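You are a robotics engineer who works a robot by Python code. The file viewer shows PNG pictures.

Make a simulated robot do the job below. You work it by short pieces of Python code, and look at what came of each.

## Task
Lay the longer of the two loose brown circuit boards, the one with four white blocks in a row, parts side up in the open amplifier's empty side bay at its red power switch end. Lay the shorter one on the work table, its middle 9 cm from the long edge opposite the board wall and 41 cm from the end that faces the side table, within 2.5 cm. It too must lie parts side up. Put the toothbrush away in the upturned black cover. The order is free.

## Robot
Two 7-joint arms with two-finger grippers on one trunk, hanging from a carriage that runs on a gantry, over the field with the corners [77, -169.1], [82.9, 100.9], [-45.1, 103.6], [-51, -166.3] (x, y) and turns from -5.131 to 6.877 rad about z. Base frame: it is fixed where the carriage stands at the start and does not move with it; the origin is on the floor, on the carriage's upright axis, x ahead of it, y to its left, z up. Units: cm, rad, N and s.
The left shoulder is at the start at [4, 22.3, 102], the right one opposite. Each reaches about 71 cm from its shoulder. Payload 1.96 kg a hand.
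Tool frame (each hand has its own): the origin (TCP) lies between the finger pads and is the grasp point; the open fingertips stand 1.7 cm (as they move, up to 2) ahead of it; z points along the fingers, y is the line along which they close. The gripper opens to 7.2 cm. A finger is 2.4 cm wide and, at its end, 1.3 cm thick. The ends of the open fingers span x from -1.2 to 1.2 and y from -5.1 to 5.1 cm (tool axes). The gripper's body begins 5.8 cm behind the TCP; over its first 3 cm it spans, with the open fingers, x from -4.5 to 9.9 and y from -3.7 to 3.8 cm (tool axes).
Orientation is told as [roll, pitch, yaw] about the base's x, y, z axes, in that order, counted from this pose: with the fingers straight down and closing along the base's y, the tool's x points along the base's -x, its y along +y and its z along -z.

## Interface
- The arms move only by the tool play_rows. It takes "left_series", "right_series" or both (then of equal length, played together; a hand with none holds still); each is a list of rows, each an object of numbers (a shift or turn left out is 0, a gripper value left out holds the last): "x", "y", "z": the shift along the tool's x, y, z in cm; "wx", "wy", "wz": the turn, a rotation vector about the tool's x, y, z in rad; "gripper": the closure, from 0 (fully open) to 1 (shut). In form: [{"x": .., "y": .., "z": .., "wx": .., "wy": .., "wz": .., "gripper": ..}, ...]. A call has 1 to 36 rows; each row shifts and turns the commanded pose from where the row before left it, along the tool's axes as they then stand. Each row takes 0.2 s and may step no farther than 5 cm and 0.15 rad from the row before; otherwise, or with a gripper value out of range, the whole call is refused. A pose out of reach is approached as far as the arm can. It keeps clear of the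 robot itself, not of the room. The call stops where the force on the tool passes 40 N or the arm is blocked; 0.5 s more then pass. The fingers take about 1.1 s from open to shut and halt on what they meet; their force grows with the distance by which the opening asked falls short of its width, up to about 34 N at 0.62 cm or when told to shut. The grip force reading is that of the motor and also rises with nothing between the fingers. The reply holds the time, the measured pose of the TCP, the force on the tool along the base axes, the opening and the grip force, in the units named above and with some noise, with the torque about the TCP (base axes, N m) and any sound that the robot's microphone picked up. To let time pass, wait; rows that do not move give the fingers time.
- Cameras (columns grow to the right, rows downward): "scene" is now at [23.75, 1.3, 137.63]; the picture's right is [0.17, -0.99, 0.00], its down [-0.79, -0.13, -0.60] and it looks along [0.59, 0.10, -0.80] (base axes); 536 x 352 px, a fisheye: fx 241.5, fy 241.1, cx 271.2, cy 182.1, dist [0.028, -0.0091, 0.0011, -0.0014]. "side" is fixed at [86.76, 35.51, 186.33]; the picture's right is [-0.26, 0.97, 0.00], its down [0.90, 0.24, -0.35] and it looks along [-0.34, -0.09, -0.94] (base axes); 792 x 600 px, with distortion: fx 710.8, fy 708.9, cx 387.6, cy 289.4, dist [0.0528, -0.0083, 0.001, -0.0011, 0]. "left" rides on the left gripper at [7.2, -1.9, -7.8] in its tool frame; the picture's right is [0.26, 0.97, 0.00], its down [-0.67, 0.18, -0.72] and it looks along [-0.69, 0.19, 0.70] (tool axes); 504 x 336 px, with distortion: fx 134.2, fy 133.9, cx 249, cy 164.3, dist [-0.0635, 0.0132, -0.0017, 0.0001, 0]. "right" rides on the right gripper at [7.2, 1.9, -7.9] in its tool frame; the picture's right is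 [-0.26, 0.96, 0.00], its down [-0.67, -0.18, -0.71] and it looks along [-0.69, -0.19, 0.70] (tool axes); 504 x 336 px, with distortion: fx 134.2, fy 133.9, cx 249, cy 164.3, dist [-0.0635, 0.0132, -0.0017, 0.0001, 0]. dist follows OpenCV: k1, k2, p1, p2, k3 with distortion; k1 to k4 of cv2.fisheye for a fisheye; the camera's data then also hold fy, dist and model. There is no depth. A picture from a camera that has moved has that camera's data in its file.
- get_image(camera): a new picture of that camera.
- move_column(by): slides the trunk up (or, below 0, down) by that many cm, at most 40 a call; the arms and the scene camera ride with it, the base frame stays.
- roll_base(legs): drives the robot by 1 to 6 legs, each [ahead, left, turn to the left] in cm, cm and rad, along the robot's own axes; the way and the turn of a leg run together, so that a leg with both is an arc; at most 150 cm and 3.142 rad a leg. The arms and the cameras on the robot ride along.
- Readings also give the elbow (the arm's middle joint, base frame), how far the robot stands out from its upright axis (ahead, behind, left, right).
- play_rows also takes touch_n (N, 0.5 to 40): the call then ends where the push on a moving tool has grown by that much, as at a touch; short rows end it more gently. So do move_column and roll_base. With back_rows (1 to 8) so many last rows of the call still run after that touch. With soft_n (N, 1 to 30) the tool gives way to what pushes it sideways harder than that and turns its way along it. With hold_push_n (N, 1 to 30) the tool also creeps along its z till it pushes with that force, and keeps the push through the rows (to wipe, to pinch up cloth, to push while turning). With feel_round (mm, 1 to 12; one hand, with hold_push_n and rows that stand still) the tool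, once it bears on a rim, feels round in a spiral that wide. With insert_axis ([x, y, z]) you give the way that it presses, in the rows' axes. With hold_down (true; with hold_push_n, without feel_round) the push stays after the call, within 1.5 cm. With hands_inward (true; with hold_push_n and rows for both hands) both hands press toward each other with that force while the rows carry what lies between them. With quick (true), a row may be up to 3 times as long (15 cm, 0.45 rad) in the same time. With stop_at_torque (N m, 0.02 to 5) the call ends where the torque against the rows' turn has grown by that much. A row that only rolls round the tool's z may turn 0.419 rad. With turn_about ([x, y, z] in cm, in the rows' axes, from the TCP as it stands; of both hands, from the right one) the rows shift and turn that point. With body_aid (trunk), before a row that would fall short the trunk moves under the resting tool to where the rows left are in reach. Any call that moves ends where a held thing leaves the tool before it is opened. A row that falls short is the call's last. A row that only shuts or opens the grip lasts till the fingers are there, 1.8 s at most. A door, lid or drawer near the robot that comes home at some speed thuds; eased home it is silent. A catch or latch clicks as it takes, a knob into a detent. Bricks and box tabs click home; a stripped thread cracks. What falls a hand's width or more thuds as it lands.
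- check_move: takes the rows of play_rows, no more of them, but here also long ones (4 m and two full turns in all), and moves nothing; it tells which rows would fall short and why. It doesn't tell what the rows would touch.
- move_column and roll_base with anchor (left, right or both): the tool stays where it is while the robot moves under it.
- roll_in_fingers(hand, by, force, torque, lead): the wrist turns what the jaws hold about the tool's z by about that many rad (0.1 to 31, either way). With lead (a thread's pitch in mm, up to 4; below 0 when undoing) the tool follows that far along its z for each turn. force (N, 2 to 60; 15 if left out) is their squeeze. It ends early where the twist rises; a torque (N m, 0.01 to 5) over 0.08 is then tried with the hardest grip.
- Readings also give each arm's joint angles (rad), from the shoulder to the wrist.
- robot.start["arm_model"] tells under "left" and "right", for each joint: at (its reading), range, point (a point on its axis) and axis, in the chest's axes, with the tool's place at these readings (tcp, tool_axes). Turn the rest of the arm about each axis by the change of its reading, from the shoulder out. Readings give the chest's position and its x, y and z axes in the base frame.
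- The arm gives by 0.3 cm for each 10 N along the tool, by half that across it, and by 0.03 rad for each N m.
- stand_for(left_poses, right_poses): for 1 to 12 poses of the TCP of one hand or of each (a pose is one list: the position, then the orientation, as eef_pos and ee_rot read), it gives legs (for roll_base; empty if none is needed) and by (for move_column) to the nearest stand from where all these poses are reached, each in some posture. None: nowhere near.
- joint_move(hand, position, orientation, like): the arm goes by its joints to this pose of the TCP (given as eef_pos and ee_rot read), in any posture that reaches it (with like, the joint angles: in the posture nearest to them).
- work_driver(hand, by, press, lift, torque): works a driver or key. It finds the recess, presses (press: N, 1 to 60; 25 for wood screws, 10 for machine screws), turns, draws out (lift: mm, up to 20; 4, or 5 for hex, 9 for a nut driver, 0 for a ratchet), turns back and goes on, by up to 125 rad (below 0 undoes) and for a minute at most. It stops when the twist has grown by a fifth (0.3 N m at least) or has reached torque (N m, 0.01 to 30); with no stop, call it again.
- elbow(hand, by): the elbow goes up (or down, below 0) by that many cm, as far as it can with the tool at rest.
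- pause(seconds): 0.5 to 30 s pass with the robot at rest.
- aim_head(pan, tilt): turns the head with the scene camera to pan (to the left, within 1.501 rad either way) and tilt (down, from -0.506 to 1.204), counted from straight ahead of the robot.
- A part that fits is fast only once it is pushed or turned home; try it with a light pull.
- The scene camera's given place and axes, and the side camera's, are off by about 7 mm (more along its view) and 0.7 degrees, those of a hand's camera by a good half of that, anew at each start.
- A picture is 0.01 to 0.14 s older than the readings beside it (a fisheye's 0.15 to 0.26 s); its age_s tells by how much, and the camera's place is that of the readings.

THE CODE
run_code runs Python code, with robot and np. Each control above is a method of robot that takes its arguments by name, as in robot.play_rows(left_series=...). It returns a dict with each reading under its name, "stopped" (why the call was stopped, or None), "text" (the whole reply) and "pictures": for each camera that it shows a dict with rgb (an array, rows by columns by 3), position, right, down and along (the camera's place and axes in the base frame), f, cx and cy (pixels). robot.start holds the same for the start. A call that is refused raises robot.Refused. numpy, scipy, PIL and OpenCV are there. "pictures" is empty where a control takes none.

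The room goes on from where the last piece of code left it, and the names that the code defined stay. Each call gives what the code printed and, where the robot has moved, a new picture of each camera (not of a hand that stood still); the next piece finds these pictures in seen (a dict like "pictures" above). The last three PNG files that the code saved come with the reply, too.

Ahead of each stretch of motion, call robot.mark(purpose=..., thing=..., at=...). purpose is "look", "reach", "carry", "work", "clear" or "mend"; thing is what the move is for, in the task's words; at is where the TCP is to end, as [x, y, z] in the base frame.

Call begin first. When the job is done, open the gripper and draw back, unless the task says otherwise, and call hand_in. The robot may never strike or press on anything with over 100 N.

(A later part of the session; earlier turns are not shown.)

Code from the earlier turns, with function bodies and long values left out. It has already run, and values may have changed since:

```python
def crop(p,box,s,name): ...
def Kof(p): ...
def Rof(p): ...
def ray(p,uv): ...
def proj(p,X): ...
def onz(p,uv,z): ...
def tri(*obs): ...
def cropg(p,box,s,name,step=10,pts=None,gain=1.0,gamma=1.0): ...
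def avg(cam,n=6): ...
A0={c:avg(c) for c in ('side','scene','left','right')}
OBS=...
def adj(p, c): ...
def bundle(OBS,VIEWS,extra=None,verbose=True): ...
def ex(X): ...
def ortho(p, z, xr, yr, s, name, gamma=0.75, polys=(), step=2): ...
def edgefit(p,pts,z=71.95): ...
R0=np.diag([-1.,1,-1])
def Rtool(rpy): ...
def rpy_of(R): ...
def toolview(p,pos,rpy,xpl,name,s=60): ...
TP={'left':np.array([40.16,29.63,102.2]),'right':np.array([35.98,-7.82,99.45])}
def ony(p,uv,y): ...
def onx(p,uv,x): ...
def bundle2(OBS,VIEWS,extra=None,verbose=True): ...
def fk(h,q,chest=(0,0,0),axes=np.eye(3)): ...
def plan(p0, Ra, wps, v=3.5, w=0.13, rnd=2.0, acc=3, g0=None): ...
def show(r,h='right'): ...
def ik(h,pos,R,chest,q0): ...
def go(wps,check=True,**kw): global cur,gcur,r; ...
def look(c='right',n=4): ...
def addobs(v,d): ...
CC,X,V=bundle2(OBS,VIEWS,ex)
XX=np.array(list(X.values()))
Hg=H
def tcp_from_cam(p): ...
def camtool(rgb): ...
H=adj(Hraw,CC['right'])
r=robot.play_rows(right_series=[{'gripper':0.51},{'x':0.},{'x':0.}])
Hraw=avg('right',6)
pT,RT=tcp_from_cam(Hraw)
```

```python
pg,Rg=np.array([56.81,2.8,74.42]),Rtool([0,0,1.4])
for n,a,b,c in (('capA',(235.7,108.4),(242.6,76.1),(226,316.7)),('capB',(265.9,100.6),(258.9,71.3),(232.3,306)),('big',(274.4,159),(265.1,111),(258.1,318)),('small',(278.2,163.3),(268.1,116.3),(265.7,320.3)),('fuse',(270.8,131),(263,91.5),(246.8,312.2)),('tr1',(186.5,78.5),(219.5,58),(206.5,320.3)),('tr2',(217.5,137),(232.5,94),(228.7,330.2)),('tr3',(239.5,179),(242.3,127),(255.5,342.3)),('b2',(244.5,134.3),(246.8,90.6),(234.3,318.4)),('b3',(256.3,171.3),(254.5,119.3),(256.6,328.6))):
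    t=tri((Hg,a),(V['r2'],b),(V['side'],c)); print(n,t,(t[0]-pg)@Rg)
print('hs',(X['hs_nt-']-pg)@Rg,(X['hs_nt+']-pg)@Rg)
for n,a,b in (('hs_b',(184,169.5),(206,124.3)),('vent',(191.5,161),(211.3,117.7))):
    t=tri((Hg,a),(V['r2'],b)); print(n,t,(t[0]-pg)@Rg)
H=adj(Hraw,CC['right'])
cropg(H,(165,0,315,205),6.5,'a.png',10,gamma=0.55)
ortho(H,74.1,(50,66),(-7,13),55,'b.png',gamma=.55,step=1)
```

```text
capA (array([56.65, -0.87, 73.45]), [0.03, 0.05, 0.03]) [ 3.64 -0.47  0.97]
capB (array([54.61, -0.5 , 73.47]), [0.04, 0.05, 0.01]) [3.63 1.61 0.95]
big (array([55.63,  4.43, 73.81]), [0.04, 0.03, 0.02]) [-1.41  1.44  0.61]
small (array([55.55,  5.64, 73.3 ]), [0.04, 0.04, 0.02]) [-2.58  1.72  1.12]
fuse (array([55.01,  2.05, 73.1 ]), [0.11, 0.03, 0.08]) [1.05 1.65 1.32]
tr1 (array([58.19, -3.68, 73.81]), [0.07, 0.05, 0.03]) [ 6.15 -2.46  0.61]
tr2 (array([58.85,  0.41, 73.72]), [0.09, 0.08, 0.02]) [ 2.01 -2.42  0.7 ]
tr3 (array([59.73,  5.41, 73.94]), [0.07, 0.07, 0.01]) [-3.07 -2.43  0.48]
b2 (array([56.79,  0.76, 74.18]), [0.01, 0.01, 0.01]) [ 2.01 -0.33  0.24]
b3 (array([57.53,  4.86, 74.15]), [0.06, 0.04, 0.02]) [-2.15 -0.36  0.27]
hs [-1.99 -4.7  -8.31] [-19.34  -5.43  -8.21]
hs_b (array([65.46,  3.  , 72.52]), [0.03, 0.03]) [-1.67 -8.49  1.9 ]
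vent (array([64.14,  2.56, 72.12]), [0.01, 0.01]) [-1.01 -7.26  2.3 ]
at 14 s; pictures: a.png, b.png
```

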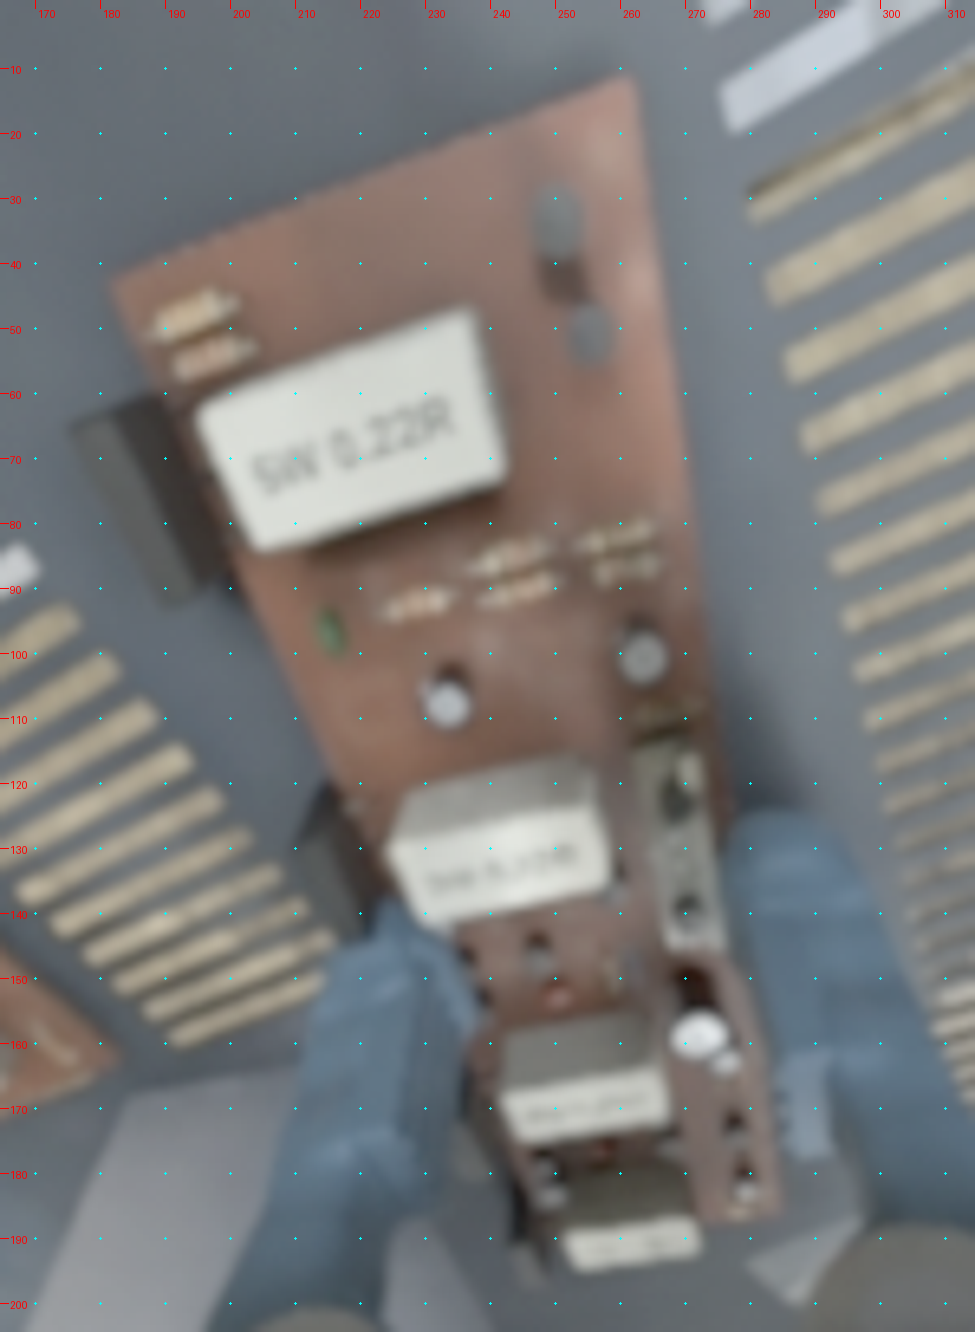

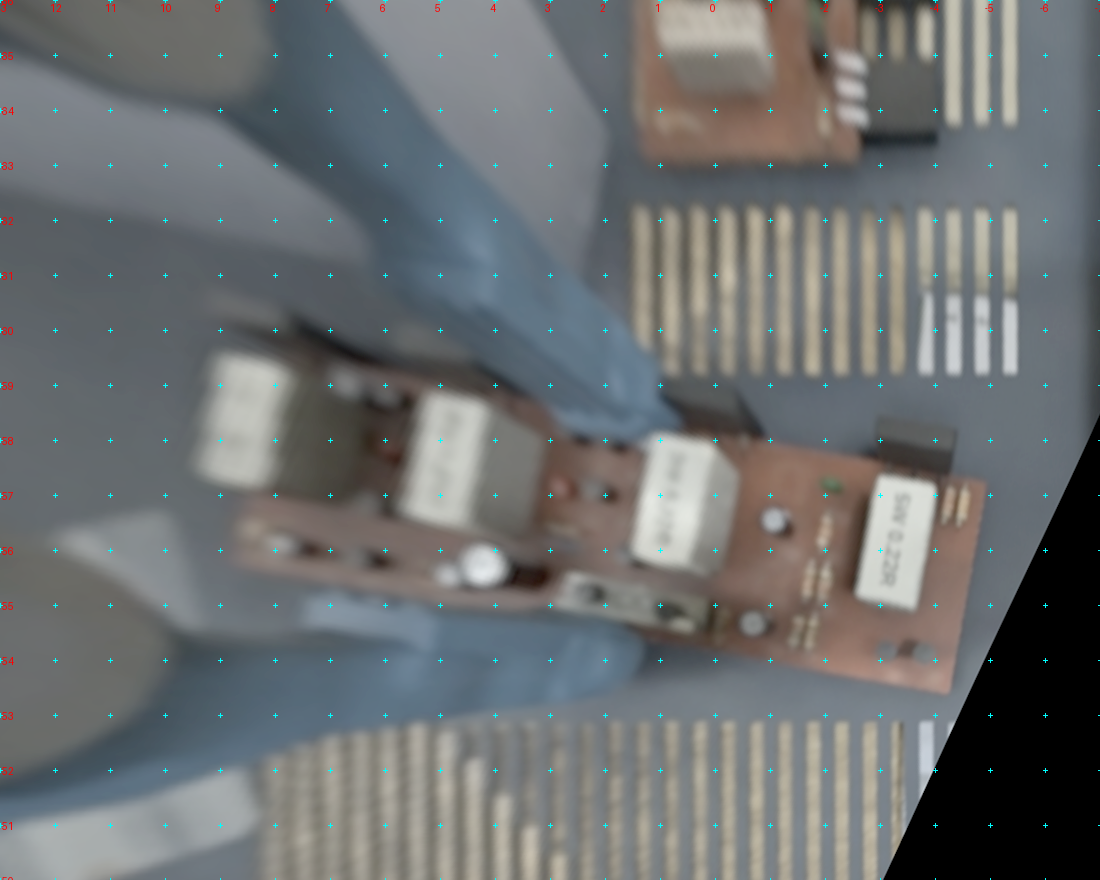

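```python
robot.mark(purpose='mend',thing='longer circuit board',at=[57.25,0.7,74.85])
cur=(np.array([56.74,2.85,74.07]),Rtool([0,0,1.4]))
rows,O,end=plan(cur[0],cur[1],[((56.74,2.5,74.75),1.4),((57.25,0.7,74.85),1.4)],v=1.0,acc=1,rnd=.4)
r=robot.play_rows(right_series=[{'gripper':0.18}]+rows+[{'x':0.}]*2); gcur=.18; cur=end; show(r)
Hraw=avg('right',4); pT,RT=tcp_from_cam(Hraw); print(pT,rpy_of(RT)); H=adj(Hraw,CC['right'])
toolview(camtool(Hraw['rgb']),TP['right'],[0,0,0],0.0,'a.png',70)
ortho(H,74.15,(50,66),(-7,13),55,'b.png',gamma=.55,step=1)
```

```text
stopped None t 16.7
{'eef_pos': [57.26, 0.56, 74.92], 'ee_rot': [0.0, -0.005, 1.399], 'ft_force': [-0.1, -0.6, -0.7], 'mean force': [0.09, -0.4, -0.36], 'moment': [0.01, 0.0, 0.0], 'finger_gap': 5.84, 'grip_force': 0.1, 'joint angles': [2.426, 0.473, -0.033, 2.192, 0.326, -0.159, -1.798], 'elbow': [48.43, -2.8, 117.62], "joints allow a turn about the tool's z of": [4.887, -1.222]}
{'trunk travel left (down, up)': [-34.3, 49.7], 'robot x, y, heading': [27.16, 30.86, 0.004], 'stands out': [44.6, 9.4, 34.8, 40.7], 'chest position': [26.86, 30.96, 102.12], 'head pan, tilt': [-0.4, 1.201]}
[57.21  0.69 74.98] [ 0.  -0.   1.4]
at 17 s; pictures: scene, right, side, a.png, b.png
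```

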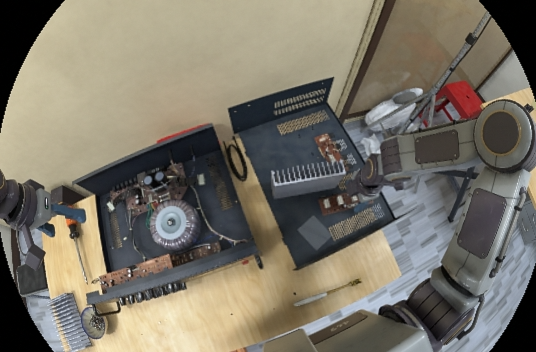

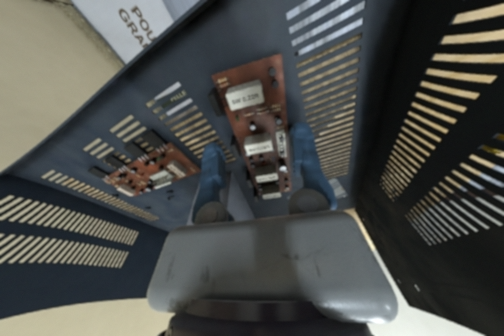

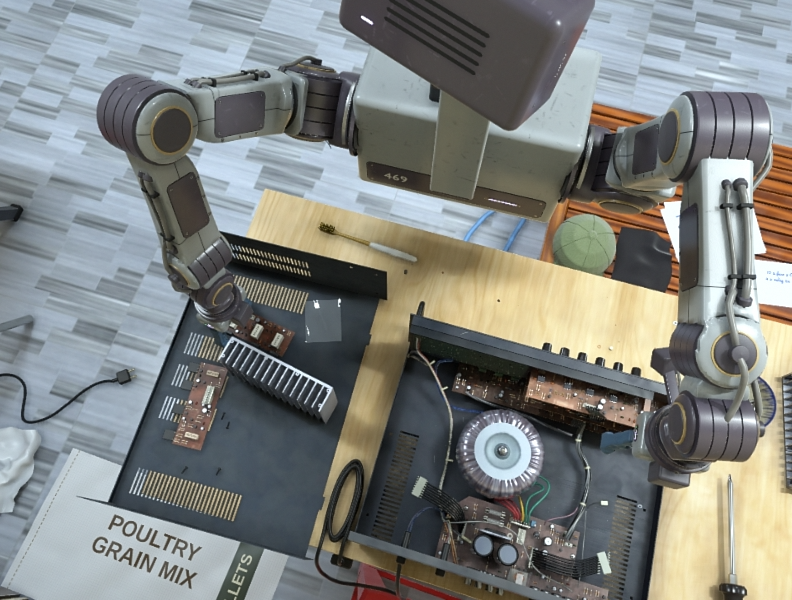

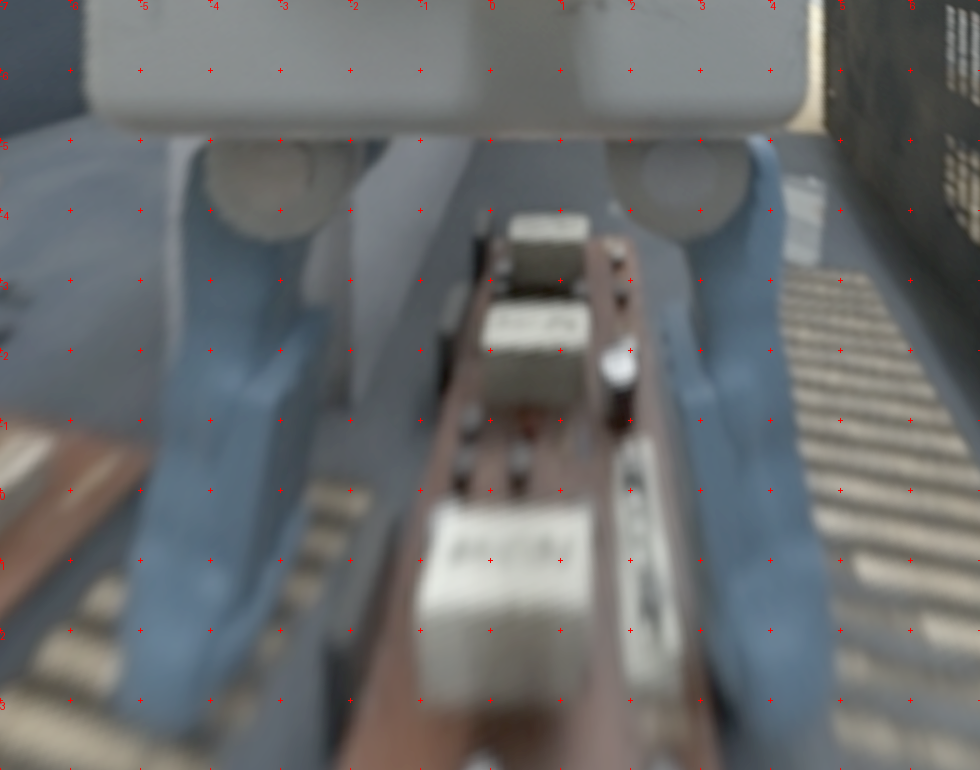

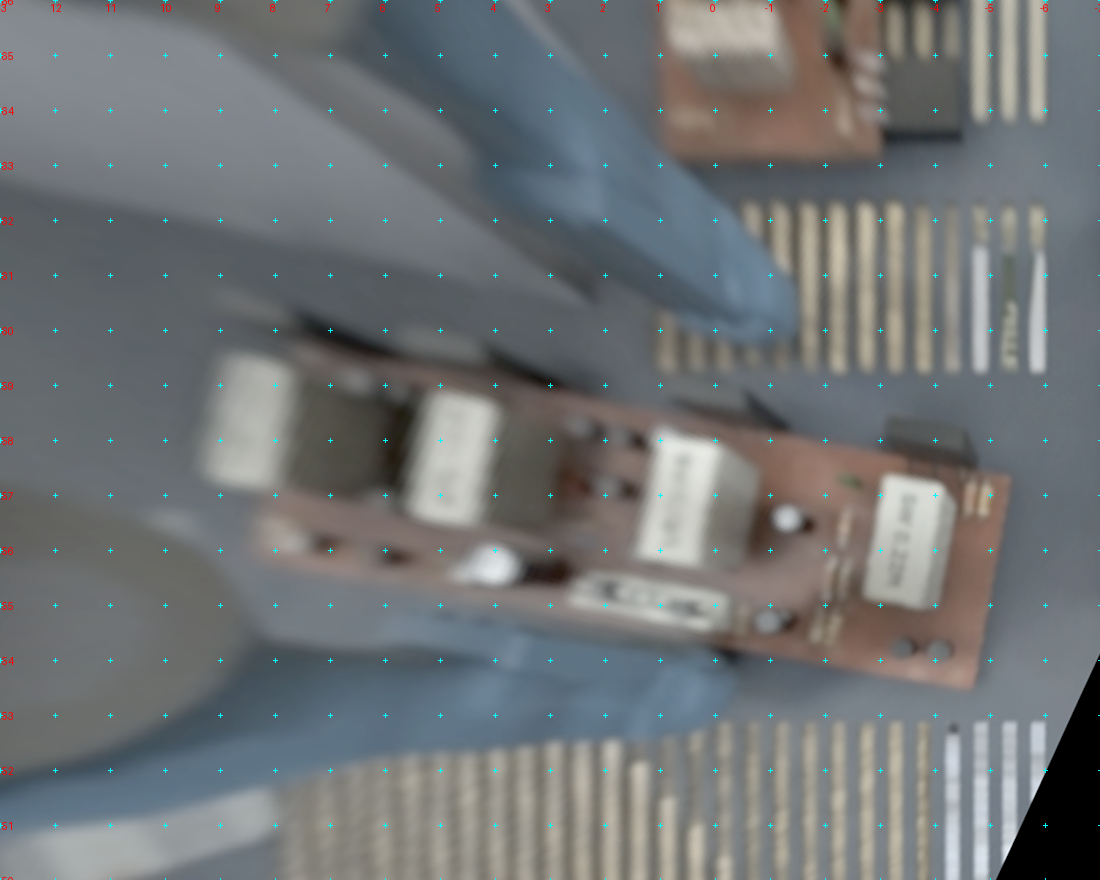

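```python
robot.mark(purpose='reach',thing='longer circuit board',at=[57.25,0.7,74.75])
r=robot.play_rows(right_series=[{'z':0.2,'gripper':0.3},{'gripper':0.72},{'x':0.},{'x':0.}]); gcur=.72; cur=(np.array([57.24,0.65,74.75]),Rtool([0,0,1.4])); show(r)
def handcheck(xpl=0.0,name='a.png'):
    global Hraw,pT,RT,H
    Hraw=avg('right',4); pT,RT=tcp_from_cam(Hraw); print(pT,rpy_of(RT)); H=adj(Hraw,CC['right'])
    toolview(camtool(Hraw['rgb']),TP['right'],[0,0,0],xpl,name,70)
handcheck(); cropg(H,(165,30,315,215),6,'b.png',10,gamma=0.55); Hgrip=Hraw
```

```text
stopped None t 18.2
{'eef_pos': [57.36, 0.51, 75.16], 'ee_rot': [0.009, -0.005, 1.403], 'ft_force': [0.8, 0.0, 14.3], 'mean force': [1.26, 0.22, 14.75], 'moment': [0.1, 0.38, -0.04], 'finger_gap': 3.53, 'grip_force': 34.2, 'joint angles': [2.429, 0.469, -0.031, 2.187, 0.33, -0.18, -1.798], 'elbow': [48.17, -2.81, 118.05], "joints allow a turn about the tool's z of": [4.887, -1.222]}
{'trunk travel left (down, up)': [-34.3, 49.7], 'robot x, y, heading': [27.16, 30.86, 0.004], 'stands out': [44.7, 9.4, 34.8, 40.7], 'chest position': [27.07, 31.07, 101.93], 'head pan, tilt': [-0.4, 1.201]}
[57.63  0.58 75.22] [ 0.01 -0.    1.4 ]
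at 18 s; pictures: scene, right, side, a.png, b.png
```

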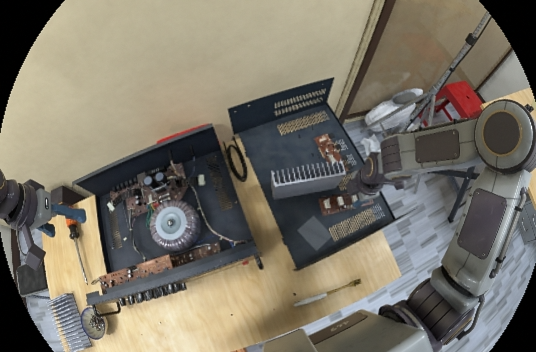

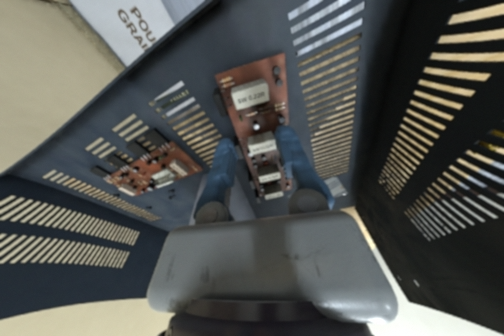

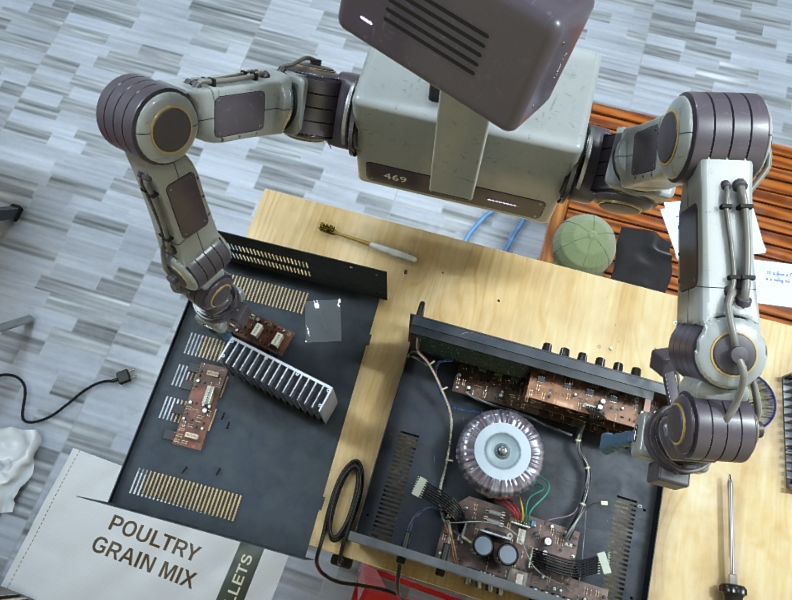

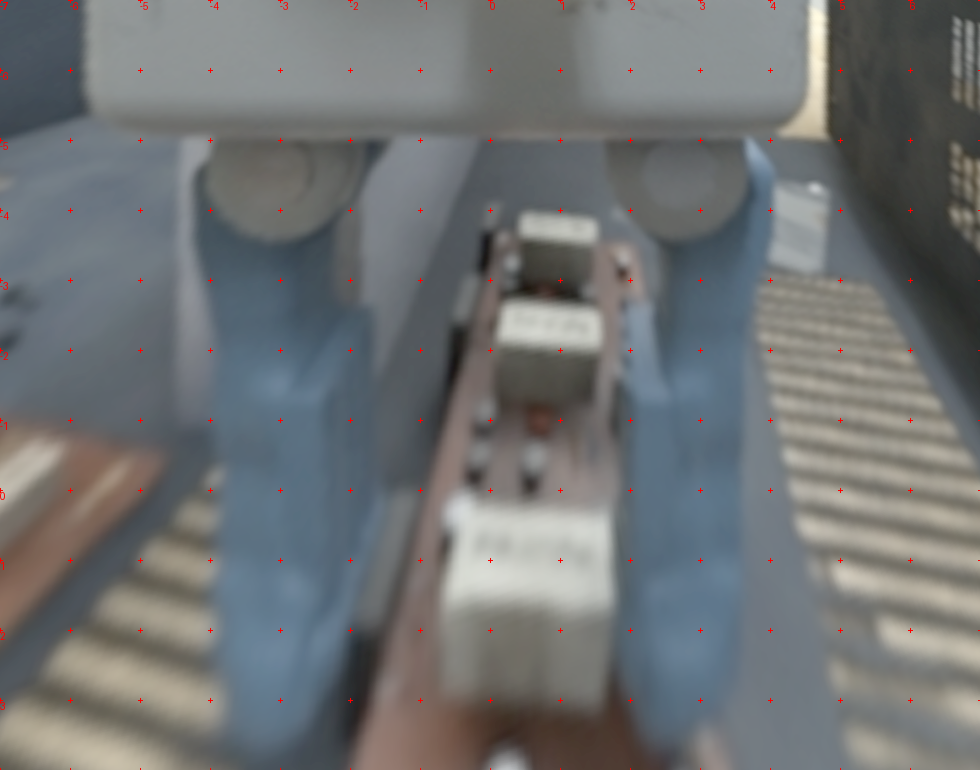

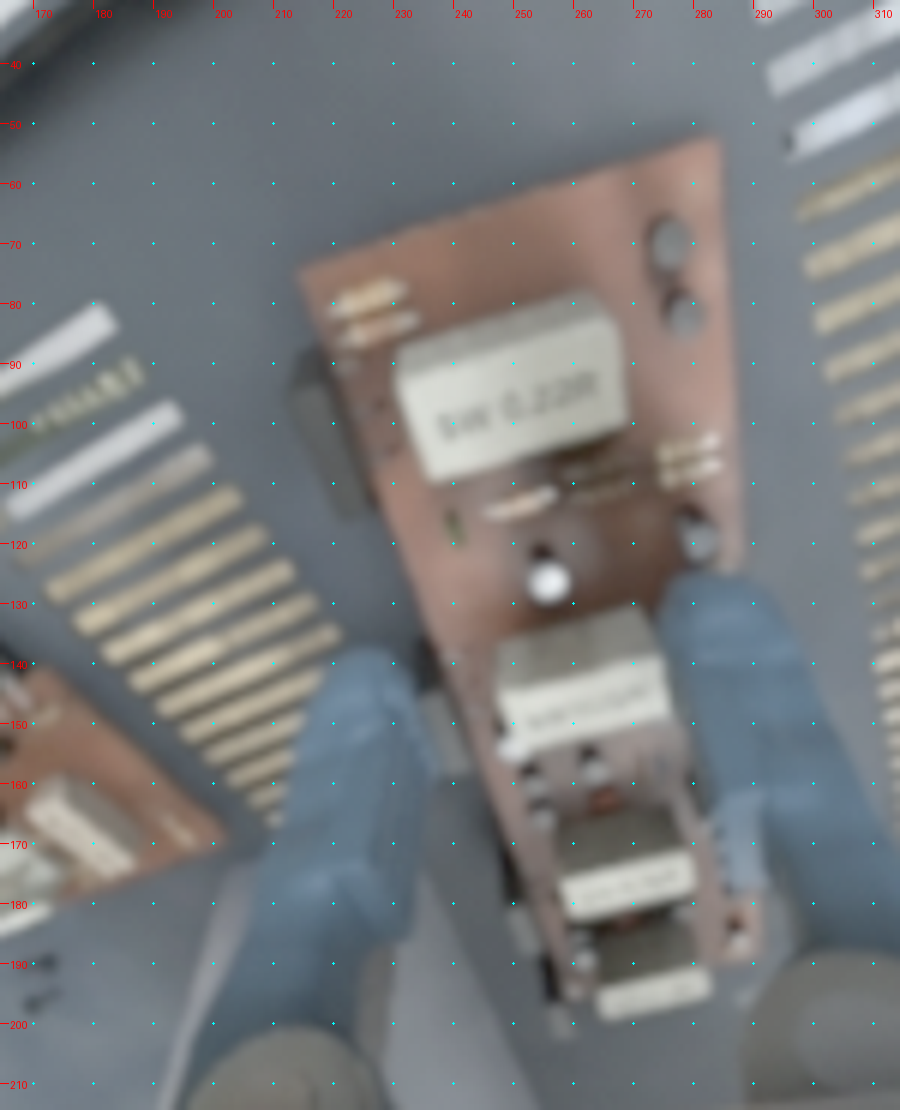

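```python
robot.mark(purpose='carry',thing='longer circuit board',at=[67.5,33.4,76.3])
go([((57.1,0.65,77.5),1.4)],check=False,v=0.8,acc=2,tail=2)
handcheck(); cropg(H,(165,30,315,215),6,'b.png',10,gamma=0.55)
```

```text
stopped None t 19.9
{'eef_pos': [57.01, 0.43, 77.44], 'ee_rot': [0.001, -0.004, 1.4], 'ft_force': [0.2, -0.5, -0.5], 'mean force': [-0.1, -0.15, -0.38], 'moment': [-0.02, 0.05, -0.03], 'finger_gap': 3.53, 'grip_force': 33.2, 'joint angles': [2.534, 0.461, -0.058, 2.232, 0.344, -0.222, -1.798], 'elbow': [46.84, -2.95, 119.66], "joints allow a turn about the tool's z of": [4.887, -1.222]}
{'trunk travel left (down, up)': [-34.3, 49.7], 'robot x, y, heading': [27.16, 30.86, 0.004], 'stands out': [44.6, 9.4, 34.8, 40.4], 'chest position': [27.0, 31.19, 102.06], 'head pan, tilt': [-0.4, 1.201]}
[57.14  0.51 77.45] [ 0.  -0.   1.4]
at 20 s; pictures: scene, right, side, a.png, b.png
```

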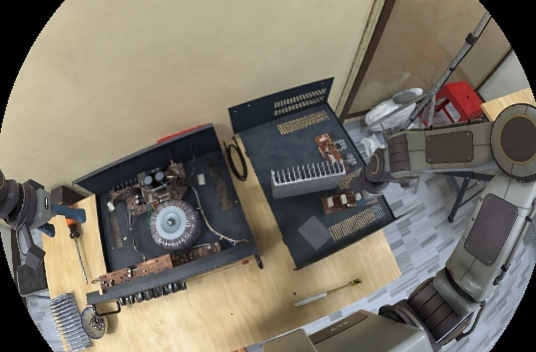

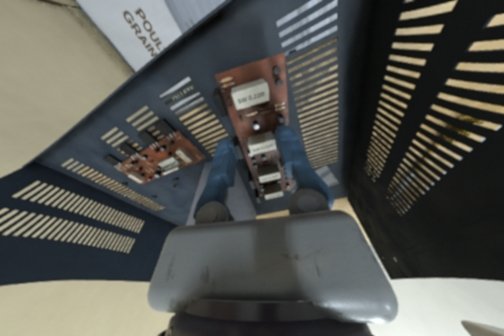

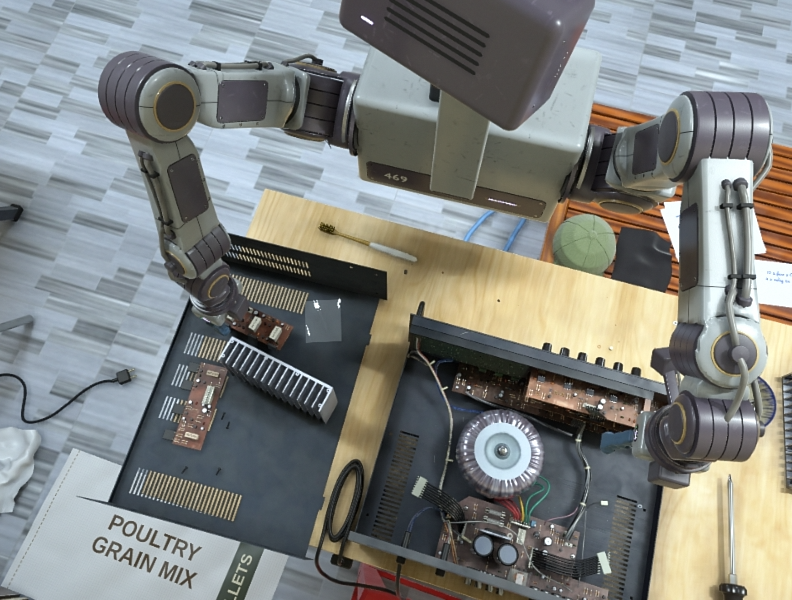

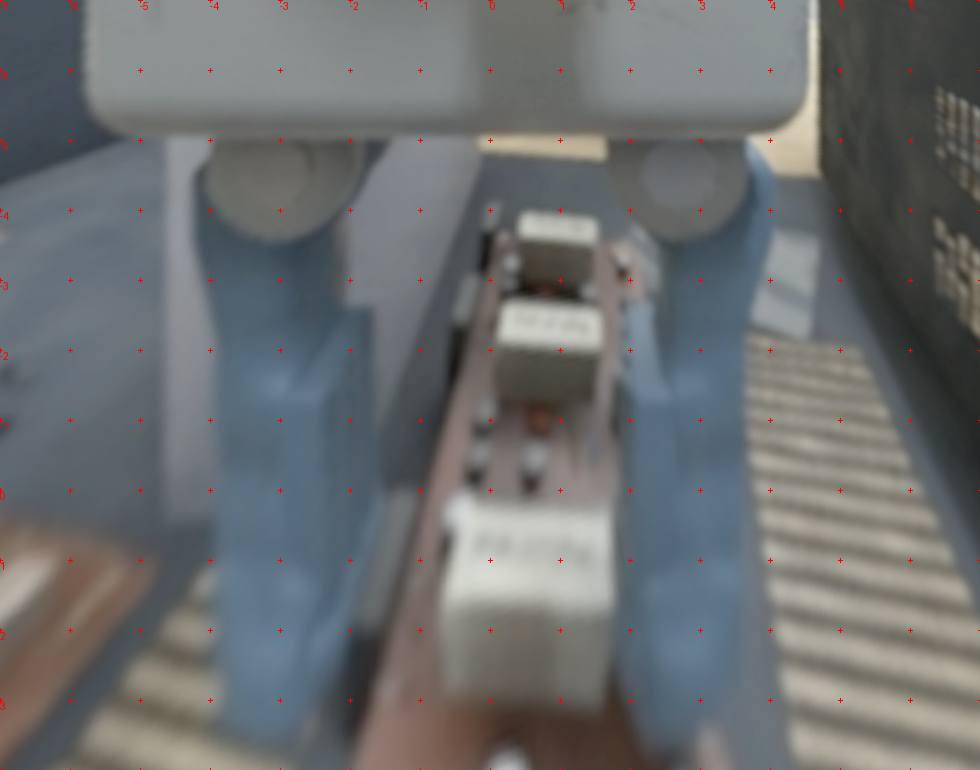

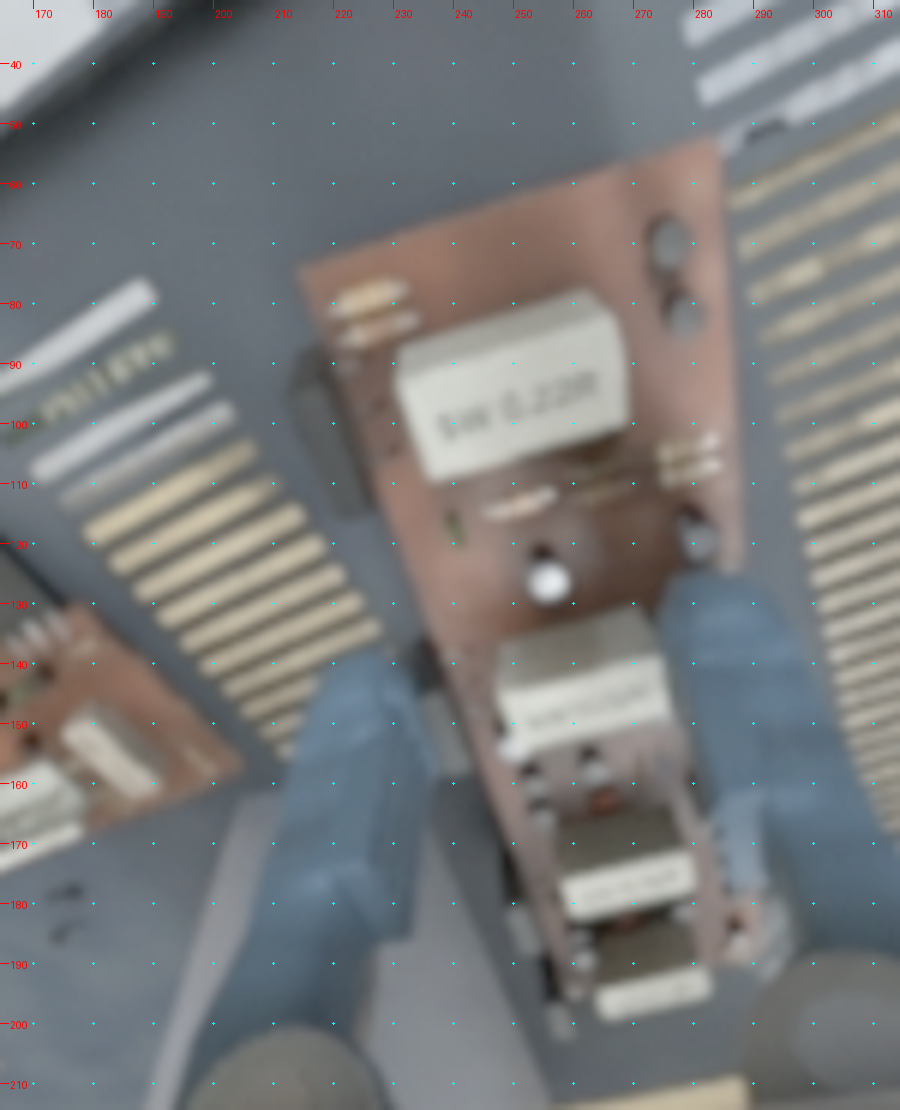

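```python
BT=np.array([[5.65,-1.4,2.45],[5.65,3.3,2.45],[-9.85,3.3,2.45],[-9.85,-1.4,2.45]])
print(proj(H,BT@RT.T+pT))
W=[((57.1,0.9,89),1.4),((68.3,30.5,88.5),-0.02),((68.5,32.0,83.5),-0.02)]
rows,O,end=plan(cur[0],cur[1],W,v=3.0,w=0.11,rnd=1.5); c=robot.check_move(right_series=rows); print(len(rows),c['text'])
if 'every row is in reach' in c['text']:
    go(W,check=False,v=3.0,w=0.11,rnd=1.5,tail=1)
    handcheck(); cropg(H,(130,0,400,215),4.5,'a.png',10,gamma=0.55,pts=proj(H,np.r_[XX,BT@RT.T+pT]))
    ortho(H,75.3,(52,84),(24,46),36,'b.png',gamma=.55,step=1,polys=[BT@RT.T+pT])
```

```text
[[214.66  75.27]
 [285.44  52.61]
 [293.83 189.68]
 [260.96 194.5 ]]
21 every row is in reach
stopped None t 24.7
{'eef_pos': [68.48, 31.97, 83.29], 'ee_rot': [0.002, 0.002, -0.021], 'ft_force': [0.0, -0.1, -1.0], 'moment': [-0.03, 0.04, -0.04], 'finger_gap': 3.53, 'grip_force': 33.9, 'joint angles': [2.222, -0.25, 0.702, 1.381, 0.6, -0.791, 0.202], 'elbow': [52.05, 17.16, 115.49], "joints allow a turn about the tool's z of": [3.316, -1.571]}
{'trunk travel left (down, up)': [-34.3, 49.7], 'robot x, y, heading': [27.16, 30.86, 0.004], 'stands out': [46.0, 9.4, 34.8, 28.5], 'chest position': [27.0, 31.18, 102.01], 'head pan, tilt': [-0.4, 1.201]}
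[68.6  31.86 83.37] [ 0.    0.   -0.02]
at 25 s; pictures: scene, right, side, a.png, b.png
```

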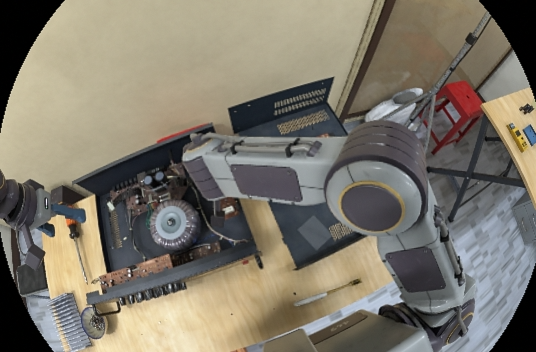

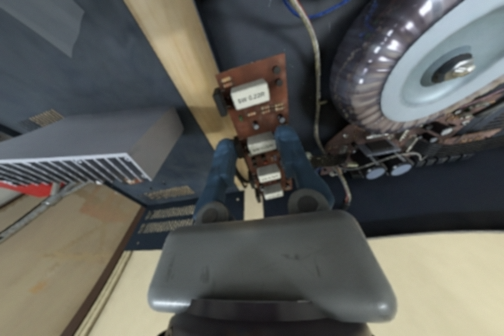

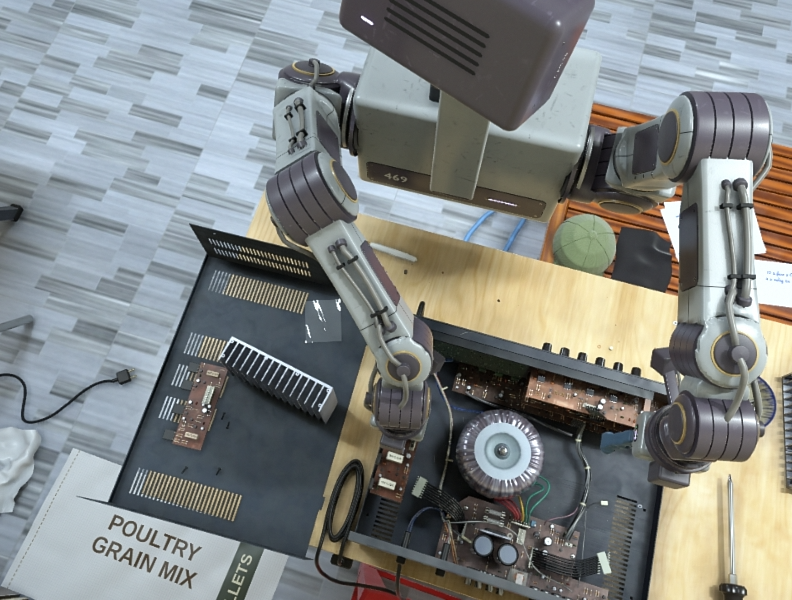

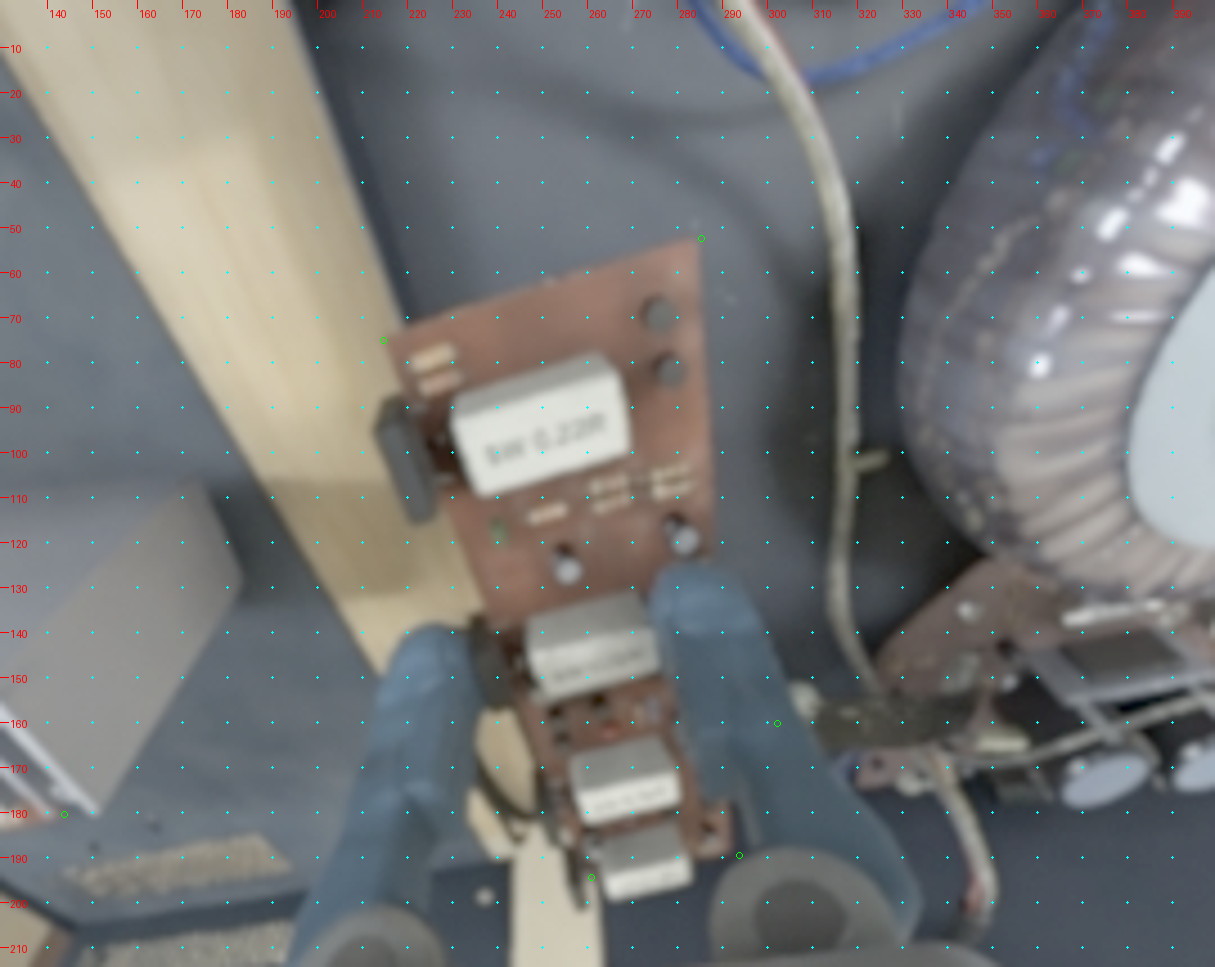

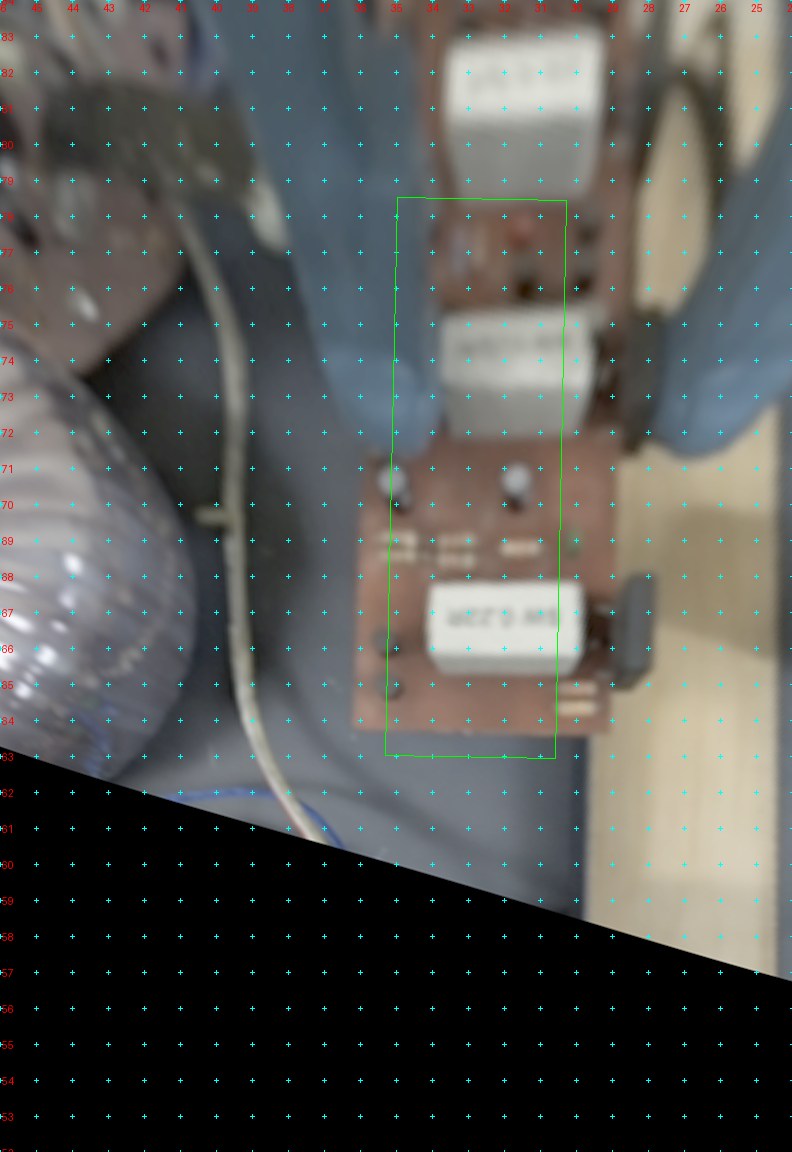

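```python
robot.mark(purpose='carry',thing='longer circuit board',at=[68.5,34.0,76.25])
W=[((68.5,32.2,79.5),-0.02),((68.5,34.0,78.0),-0.02),((68.5,34.0,77.1),-0.02)]
rows,O,end=plan(cur[0],cur[1],W,v=0.5,rnd=0.4,acc=1)
rows+=[{'z':0.2}]*7
c=robot.check_move(right_series=rows); print(len(rows),c['text'])
if 'every row is in reach' in c['text']:
    r=robot.play_rows(right_series=rows+[{'x':0.}],touch_n=3); show(r)
    cur=(np.array(r['right_eef_pos']),Rtool(r['right_ee_rot']))
    handcheck(); cropg(H,(130,0,400,215),4.5,'a.png',10,gamma=0.55,pts=proj(H,np.r_[XX,BT@RT.T+pT]))
    cropg(avg('side',3),(340,360,500,550),6,'b.png',10,gamma=.6)
```

```text
22 every row is in reach
stopped stopped in row 21 (right hand): the force on the tool changed by as much as was asked; the commanded pose now lies on the row's line, as far along as the tool got t 29.5
{'eef_pos': [68.44, 33.97, 76.37], 'ee_rot': [0.005, -0.005, -0.022], 'ft_force': [-0.2, 0.4, 0.3], 'moment': [0.07, 0.0, 0.01], 'finger_gap': 3.53, 'grip_force': 34.0, 'joint angles': [2.019, -0.347, 0.635, 1.258, 0.565, -0.688, 0.227], 'elbow': [53.59, 19.29, 110.49], "joints allow a turn about the tool's z of": [3.316, -3.316]}
{'trunk travel left (down, up)': [-34.3, 49.7], 'robot x, y, heading': [27.16, 30.87, 0.004], 'stands out': [46.1, 9.4, 34.8, 28.8], 'chest position': [27.01, 31.19, 102.01], 'head pan, tilt': [-0.4, 1.201], 'stopped in row 21 (right hand)': "the force on the tool changed by as much as was asked; the commanded pose now lies on the row's line, as far along as the tool got"}
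[68.63 33.75 76.39] [ 0.01 -0.   -0.02]
at 29 s; pictures: scene, right, side, a.png, b.png
```

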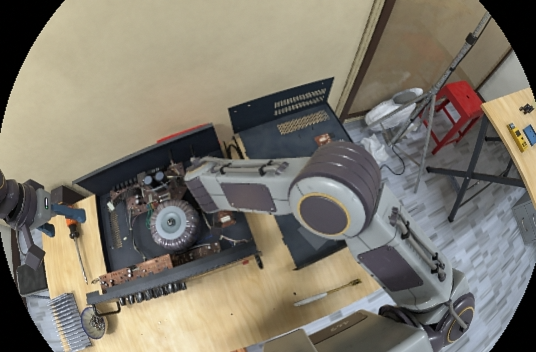

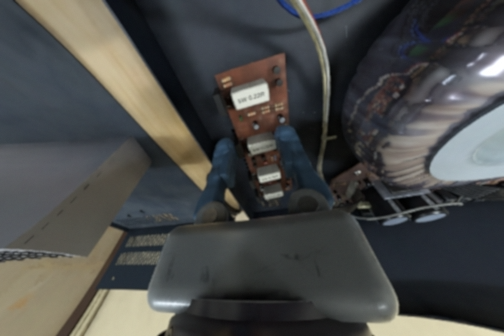

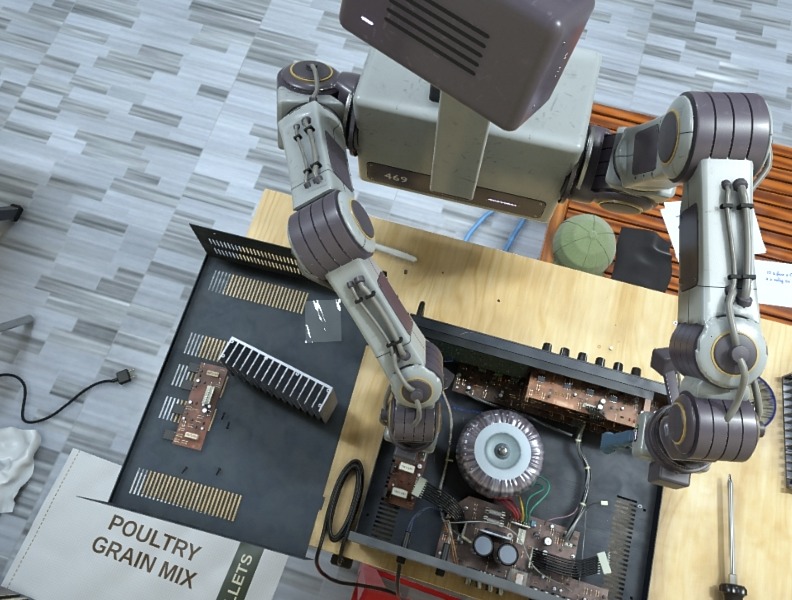

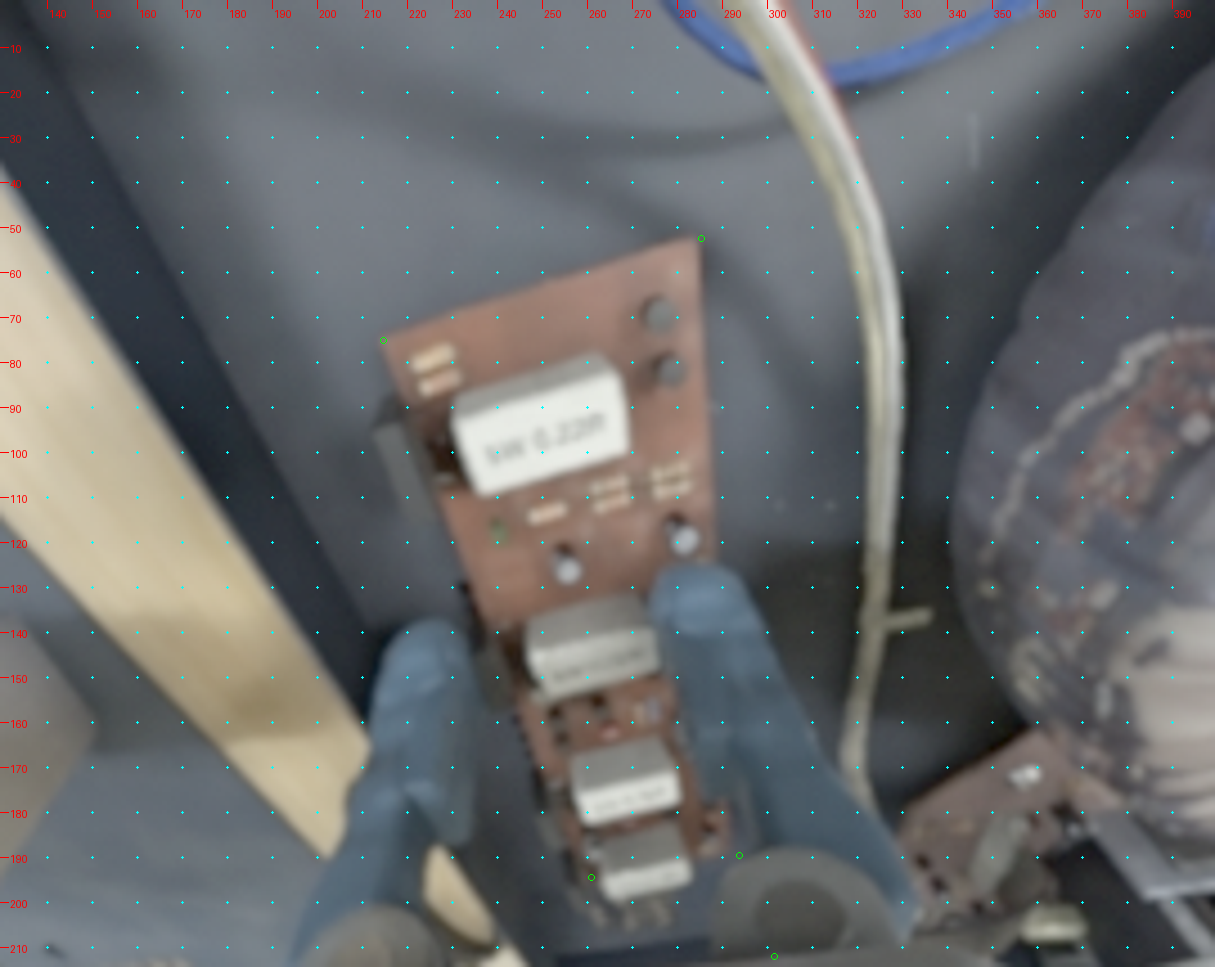

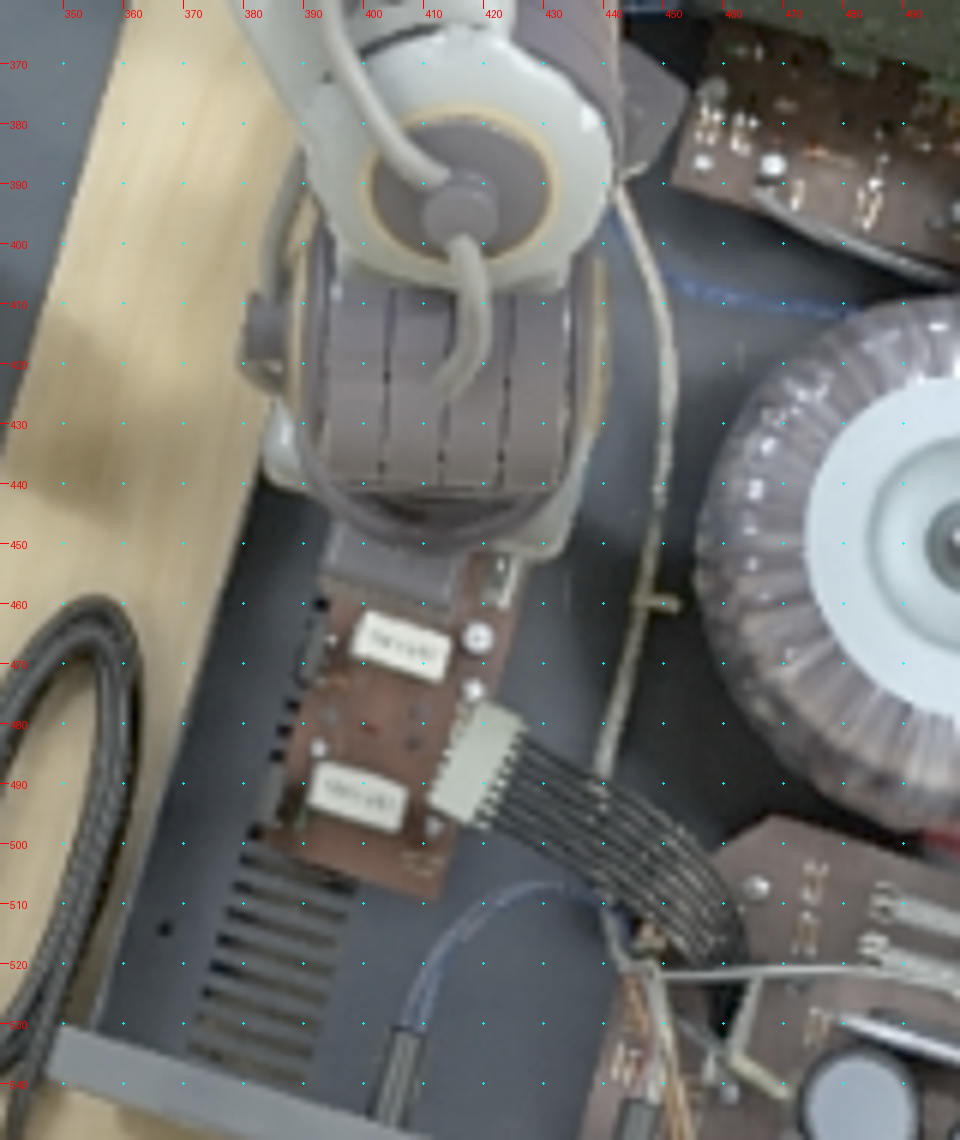

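```python
cropg(A0['side'],(155,355,240,455),13,'a.png',5,gamma=.75)
cropg(Hg,(50,105,190,210),9,'b.png',5,gamma=.6)
Hq=adj(Hgrip,CC['right'])
cropg(Hq,(85,115,210,210),10,'c.png',5,gamma=.6)
```

```text
at 29 s; pictures: a.png, b.png, c.png
```

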